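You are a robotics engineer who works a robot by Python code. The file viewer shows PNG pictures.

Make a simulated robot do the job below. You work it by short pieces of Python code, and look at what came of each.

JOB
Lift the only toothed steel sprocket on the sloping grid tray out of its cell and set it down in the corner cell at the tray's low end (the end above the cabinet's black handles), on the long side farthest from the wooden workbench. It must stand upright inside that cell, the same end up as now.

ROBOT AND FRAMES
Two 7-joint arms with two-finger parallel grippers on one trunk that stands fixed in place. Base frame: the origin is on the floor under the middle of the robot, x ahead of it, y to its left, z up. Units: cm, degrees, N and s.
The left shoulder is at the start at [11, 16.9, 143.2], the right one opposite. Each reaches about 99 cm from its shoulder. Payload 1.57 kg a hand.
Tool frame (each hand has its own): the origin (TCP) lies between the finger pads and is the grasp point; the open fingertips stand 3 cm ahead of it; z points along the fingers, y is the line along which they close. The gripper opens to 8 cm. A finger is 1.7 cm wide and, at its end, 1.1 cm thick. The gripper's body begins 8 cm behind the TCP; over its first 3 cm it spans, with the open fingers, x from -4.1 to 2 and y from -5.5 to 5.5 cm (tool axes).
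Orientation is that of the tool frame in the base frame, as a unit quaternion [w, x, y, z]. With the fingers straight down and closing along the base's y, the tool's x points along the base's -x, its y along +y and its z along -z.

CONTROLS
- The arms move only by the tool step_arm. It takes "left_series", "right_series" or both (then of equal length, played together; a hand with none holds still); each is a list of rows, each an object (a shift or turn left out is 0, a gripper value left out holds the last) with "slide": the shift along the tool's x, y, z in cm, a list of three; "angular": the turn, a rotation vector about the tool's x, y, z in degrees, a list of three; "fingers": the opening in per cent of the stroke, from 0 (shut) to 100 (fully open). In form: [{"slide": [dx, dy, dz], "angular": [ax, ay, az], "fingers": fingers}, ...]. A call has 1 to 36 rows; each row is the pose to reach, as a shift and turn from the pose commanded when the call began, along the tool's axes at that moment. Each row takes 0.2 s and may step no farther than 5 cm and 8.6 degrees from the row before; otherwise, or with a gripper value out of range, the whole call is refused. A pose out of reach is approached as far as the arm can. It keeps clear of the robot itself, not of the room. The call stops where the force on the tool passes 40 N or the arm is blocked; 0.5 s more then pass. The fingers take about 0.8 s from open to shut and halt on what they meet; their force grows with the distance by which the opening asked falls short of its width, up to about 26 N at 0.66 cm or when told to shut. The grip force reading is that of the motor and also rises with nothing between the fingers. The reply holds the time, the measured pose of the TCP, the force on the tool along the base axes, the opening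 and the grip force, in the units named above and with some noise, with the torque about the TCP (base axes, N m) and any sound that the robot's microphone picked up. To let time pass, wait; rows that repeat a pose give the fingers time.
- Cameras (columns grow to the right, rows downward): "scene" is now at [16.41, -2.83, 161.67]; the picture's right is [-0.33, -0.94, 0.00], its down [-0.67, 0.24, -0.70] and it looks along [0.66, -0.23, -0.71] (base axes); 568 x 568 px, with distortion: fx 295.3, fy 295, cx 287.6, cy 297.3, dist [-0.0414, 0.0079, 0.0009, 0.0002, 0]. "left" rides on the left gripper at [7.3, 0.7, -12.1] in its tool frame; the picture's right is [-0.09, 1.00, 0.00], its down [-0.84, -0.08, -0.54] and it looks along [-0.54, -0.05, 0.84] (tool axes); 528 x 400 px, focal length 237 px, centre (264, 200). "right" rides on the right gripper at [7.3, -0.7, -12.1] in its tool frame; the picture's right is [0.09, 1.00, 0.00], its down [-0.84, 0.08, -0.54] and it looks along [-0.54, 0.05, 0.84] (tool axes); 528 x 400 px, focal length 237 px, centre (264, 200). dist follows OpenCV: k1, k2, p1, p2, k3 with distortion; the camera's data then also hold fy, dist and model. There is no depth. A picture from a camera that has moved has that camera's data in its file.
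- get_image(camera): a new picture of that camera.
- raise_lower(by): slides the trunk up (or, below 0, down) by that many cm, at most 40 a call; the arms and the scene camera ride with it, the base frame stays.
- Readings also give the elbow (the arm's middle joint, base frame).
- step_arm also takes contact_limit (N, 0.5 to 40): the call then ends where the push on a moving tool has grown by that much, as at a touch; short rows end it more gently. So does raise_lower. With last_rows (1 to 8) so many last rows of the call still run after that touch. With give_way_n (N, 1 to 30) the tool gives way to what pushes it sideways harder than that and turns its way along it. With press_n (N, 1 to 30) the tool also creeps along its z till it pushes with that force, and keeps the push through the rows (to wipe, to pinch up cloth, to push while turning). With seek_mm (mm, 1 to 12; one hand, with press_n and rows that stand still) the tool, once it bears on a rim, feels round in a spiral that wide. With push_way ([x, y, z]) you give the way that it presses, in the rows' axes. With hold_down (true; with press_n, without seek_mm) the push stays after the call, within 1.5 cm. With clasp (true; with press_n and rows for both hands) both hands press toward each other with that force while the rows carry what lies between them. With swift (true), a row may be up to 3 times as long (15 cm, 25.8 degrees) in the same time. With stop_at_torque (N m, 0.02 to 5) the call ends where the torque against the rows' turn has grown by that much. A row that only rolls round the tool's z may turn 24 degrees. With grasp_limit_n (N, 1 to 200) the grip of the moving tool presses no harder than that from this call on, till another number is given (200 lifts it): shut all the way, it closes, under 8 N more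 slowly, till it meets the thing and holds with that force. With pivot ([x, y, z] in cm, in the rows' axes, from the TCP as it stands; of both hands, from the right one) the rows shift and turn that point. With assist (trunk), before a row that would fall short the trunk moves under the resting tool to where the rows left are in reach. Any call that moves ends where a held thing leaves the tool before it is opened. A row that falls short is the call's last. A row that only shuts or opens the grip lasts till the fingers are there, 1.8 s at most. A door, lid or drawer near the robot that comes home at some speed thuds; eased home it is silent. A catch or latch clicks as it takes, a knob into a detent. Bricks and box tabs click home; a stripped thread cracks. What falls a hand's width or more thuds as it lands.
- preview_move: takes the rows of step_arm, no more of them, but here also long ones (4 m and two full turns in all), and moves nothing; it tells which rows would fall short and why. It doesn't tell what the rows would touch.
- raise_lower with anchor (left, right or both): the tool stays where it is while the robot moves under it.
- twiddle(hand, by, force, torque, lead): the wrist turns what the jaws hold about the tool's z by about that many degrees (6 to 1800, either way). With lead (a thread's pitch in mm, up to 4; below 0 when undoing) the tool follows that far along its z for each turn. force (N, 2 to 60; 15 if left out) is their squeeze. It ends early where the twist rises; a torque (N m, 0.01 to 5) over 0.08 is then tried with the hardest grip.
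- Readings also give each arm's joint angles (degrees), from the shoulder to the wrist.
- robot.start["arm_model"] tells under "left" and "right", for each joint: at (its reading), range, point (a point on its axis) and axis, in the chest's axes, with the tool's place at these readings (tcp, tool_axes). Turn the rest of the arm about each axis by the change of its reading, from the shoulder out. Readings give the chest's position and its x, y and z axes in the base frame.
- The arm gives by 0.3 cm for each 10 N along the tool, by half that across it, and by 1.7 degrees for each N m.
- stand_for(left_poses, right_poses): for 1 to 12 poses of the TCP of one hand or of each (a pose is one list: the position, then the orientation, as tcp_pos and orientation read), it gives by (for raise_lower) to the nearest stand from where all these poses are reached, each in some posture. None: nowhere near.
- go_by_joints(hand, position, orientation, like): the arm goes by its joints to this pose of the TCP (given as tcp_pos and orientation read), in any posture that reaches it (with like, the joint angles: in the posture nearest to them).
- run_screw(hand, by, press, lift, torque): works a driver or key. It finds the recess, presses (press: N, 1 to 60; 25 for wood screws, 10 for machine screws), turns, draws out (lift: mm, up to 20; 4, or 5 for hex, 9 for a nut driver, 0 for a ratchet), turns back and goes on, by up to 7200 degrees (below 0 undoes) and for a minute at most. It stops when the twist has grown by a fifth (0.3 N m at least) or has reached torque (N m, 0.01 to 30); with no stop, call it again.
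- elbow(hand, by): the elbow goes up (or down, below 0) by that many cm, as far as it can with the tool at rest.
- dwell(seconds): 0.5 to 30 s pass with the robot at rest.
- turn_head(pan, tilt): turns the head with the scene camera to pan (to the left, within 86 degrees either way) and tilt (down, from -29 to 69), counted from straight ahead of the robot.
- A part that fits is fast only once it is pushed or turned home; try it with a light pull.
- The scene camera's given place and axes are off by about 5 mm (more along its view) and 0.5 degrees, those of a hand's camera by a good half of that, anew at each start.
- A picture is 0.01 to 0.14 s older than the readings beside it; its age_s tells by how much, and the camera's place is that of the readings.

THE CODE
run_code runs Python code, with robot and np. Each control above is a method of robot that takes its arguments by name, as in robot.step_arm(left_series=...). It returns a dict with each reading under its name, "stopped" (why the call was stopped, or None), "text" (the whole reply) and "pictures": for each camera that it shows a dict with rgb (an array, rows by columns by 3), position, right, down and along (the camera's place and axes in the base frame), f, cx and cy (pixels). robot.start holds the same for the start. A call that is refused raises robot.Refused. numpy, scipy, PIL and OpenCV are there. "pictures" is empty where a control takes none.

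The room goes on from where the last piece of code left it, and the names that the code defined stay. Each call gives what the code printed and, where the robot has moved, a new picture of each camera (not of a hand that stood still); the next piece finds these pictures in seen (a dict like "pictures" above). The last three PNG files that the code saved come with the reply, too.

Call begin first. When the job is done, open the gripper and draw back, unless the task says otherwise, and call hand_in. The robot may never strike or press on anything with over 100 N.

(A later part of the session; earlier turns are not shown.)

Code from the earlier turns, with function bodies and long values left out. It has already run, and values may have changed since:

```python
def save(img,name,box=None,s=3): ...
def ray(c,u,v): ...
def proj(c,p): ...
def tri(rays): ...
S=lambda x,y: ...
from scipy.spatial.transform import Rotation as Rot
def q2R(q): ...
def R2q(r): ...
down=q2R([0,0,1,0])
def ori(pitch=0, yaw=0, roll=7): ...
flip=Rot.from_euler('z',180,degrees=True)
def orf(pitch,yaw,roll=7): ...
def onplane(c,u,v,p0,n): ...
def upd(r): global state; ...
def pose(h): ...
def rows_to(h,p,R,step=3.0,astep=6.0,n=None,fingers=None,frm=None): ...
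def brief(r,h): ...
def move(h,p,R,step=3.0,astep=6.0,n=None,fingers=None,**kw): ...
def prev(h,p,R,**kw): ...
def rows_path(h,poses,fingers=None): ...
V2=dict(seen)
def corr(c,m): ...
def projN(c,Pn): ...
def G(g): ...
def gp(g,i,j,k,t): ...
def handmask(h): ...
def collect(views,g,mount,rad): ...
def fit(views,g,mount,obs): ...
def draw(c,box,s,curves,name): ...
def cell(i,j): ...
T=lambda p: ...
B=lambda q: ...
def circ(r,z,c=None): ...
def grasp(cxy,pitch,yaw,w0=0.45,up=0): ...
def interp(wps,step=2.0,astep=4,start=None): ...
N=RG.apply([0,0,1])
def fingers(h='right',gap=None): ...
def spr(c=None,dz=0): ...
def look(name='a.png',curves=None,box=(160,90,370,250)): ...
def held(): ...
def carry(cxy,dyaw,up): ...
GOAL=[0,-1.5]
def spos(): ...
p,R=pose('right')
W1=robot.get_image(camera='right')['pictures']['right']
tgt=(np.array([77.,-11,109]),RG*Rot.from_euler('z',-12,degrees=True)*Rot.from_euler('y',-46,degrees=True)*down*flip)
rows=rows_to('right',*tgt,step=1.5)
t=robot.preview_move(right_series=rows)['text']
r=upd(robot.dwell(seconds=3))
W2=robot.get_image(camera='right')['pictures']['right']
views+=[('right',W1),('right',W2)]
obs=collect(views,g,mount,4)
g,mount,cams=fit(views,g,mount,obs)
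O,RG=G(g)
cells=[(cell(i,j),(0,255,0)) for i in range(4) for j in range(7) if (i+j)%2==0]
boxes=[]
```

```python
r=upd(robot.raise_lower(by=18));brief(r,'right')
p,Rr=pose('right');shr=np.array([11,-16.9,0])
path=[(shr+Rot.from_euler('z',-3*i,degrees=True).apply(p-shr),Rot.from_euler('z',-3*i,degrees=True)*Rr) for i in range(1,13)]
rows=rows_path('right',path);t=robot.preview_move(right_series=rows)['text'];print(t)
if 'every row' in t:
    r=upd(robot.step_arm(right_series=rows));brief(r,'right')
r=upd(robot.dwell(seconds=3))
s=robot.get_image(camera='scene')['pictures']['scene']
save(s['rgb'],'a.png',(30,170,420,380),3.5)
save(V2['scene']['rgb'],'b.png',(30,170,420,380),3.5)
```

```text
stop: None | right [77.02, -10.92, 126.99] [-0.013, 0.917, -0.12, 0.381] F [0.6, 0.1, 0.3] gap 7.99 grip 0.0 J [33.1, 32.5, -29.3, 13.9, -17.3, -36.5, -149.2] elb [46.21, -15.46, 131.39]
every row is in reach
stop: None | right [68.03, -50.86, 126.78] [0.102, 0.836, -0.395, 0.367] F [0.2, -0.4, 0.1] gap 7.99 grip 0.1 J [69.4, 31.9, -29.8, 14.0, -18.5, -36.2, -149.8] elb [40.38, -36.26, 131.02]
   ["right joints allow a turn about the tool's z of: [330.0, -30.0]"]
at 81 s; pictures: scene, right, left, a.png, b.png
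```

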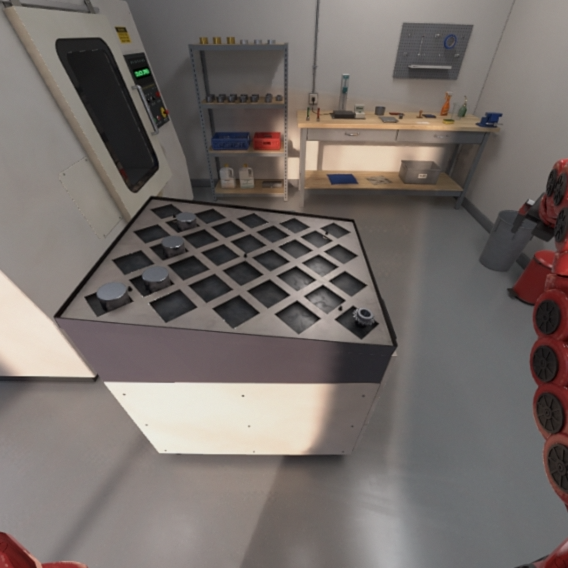

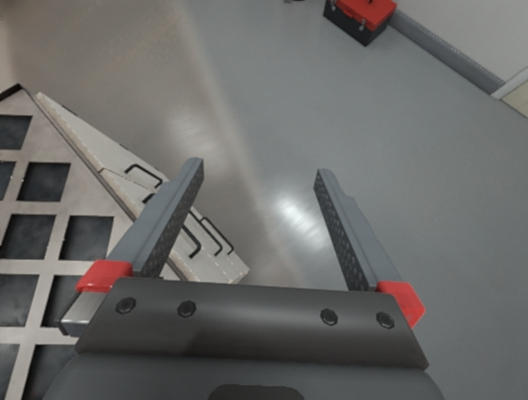

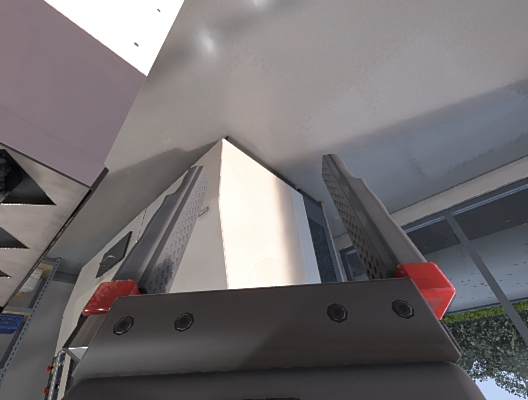

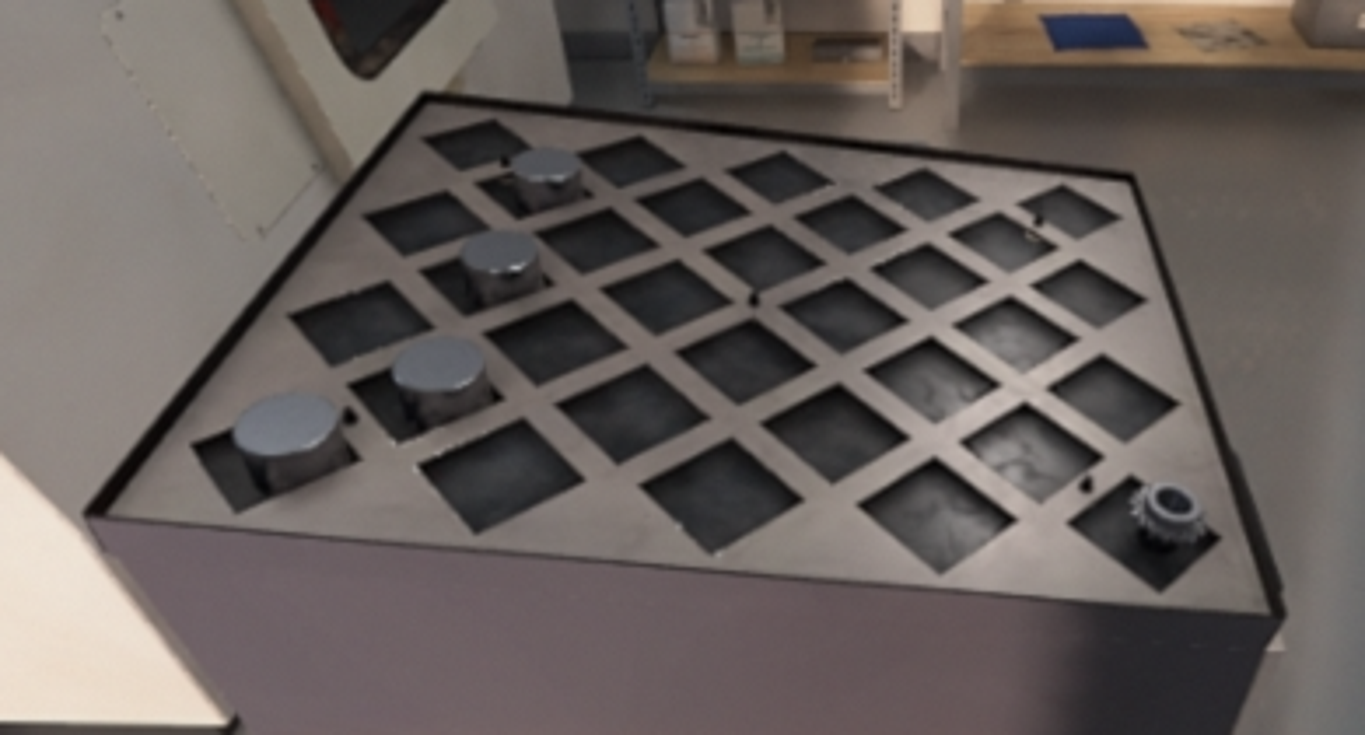

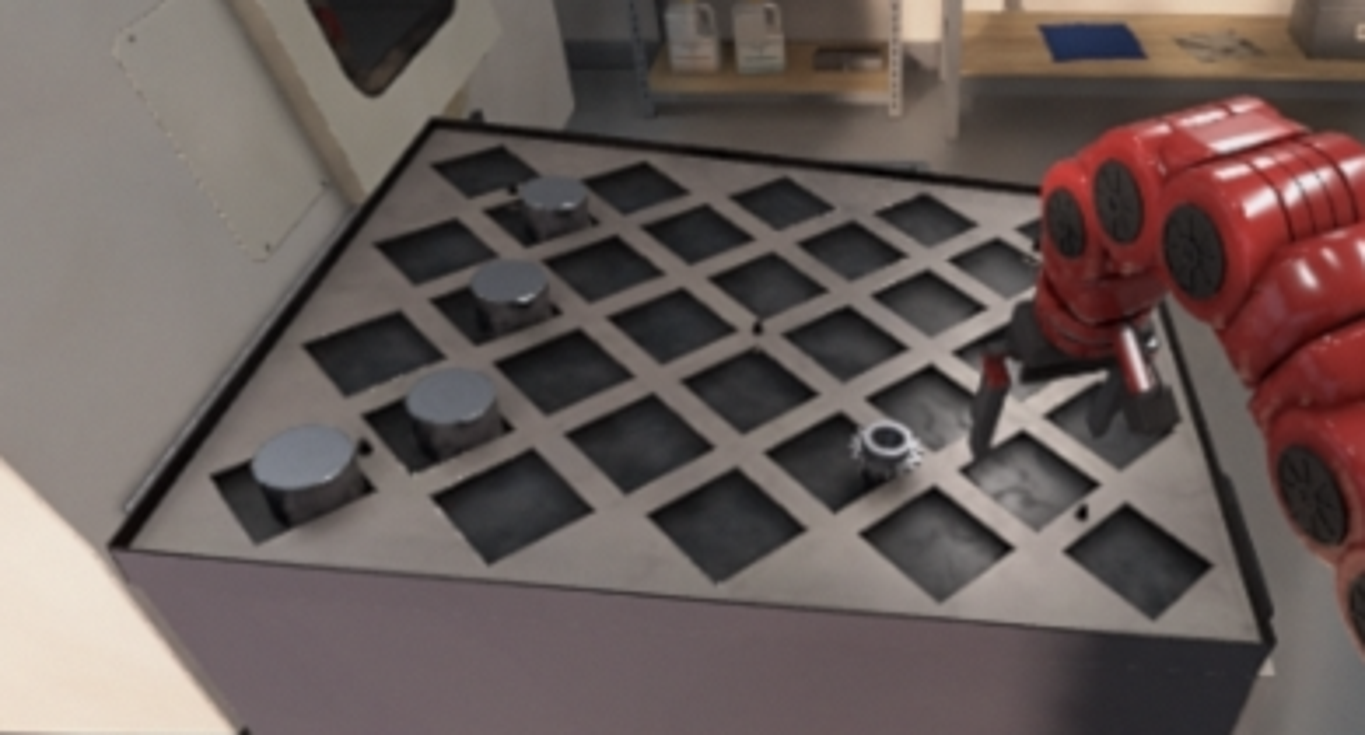

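Request:
hand_in()

```text
Handed in.
```

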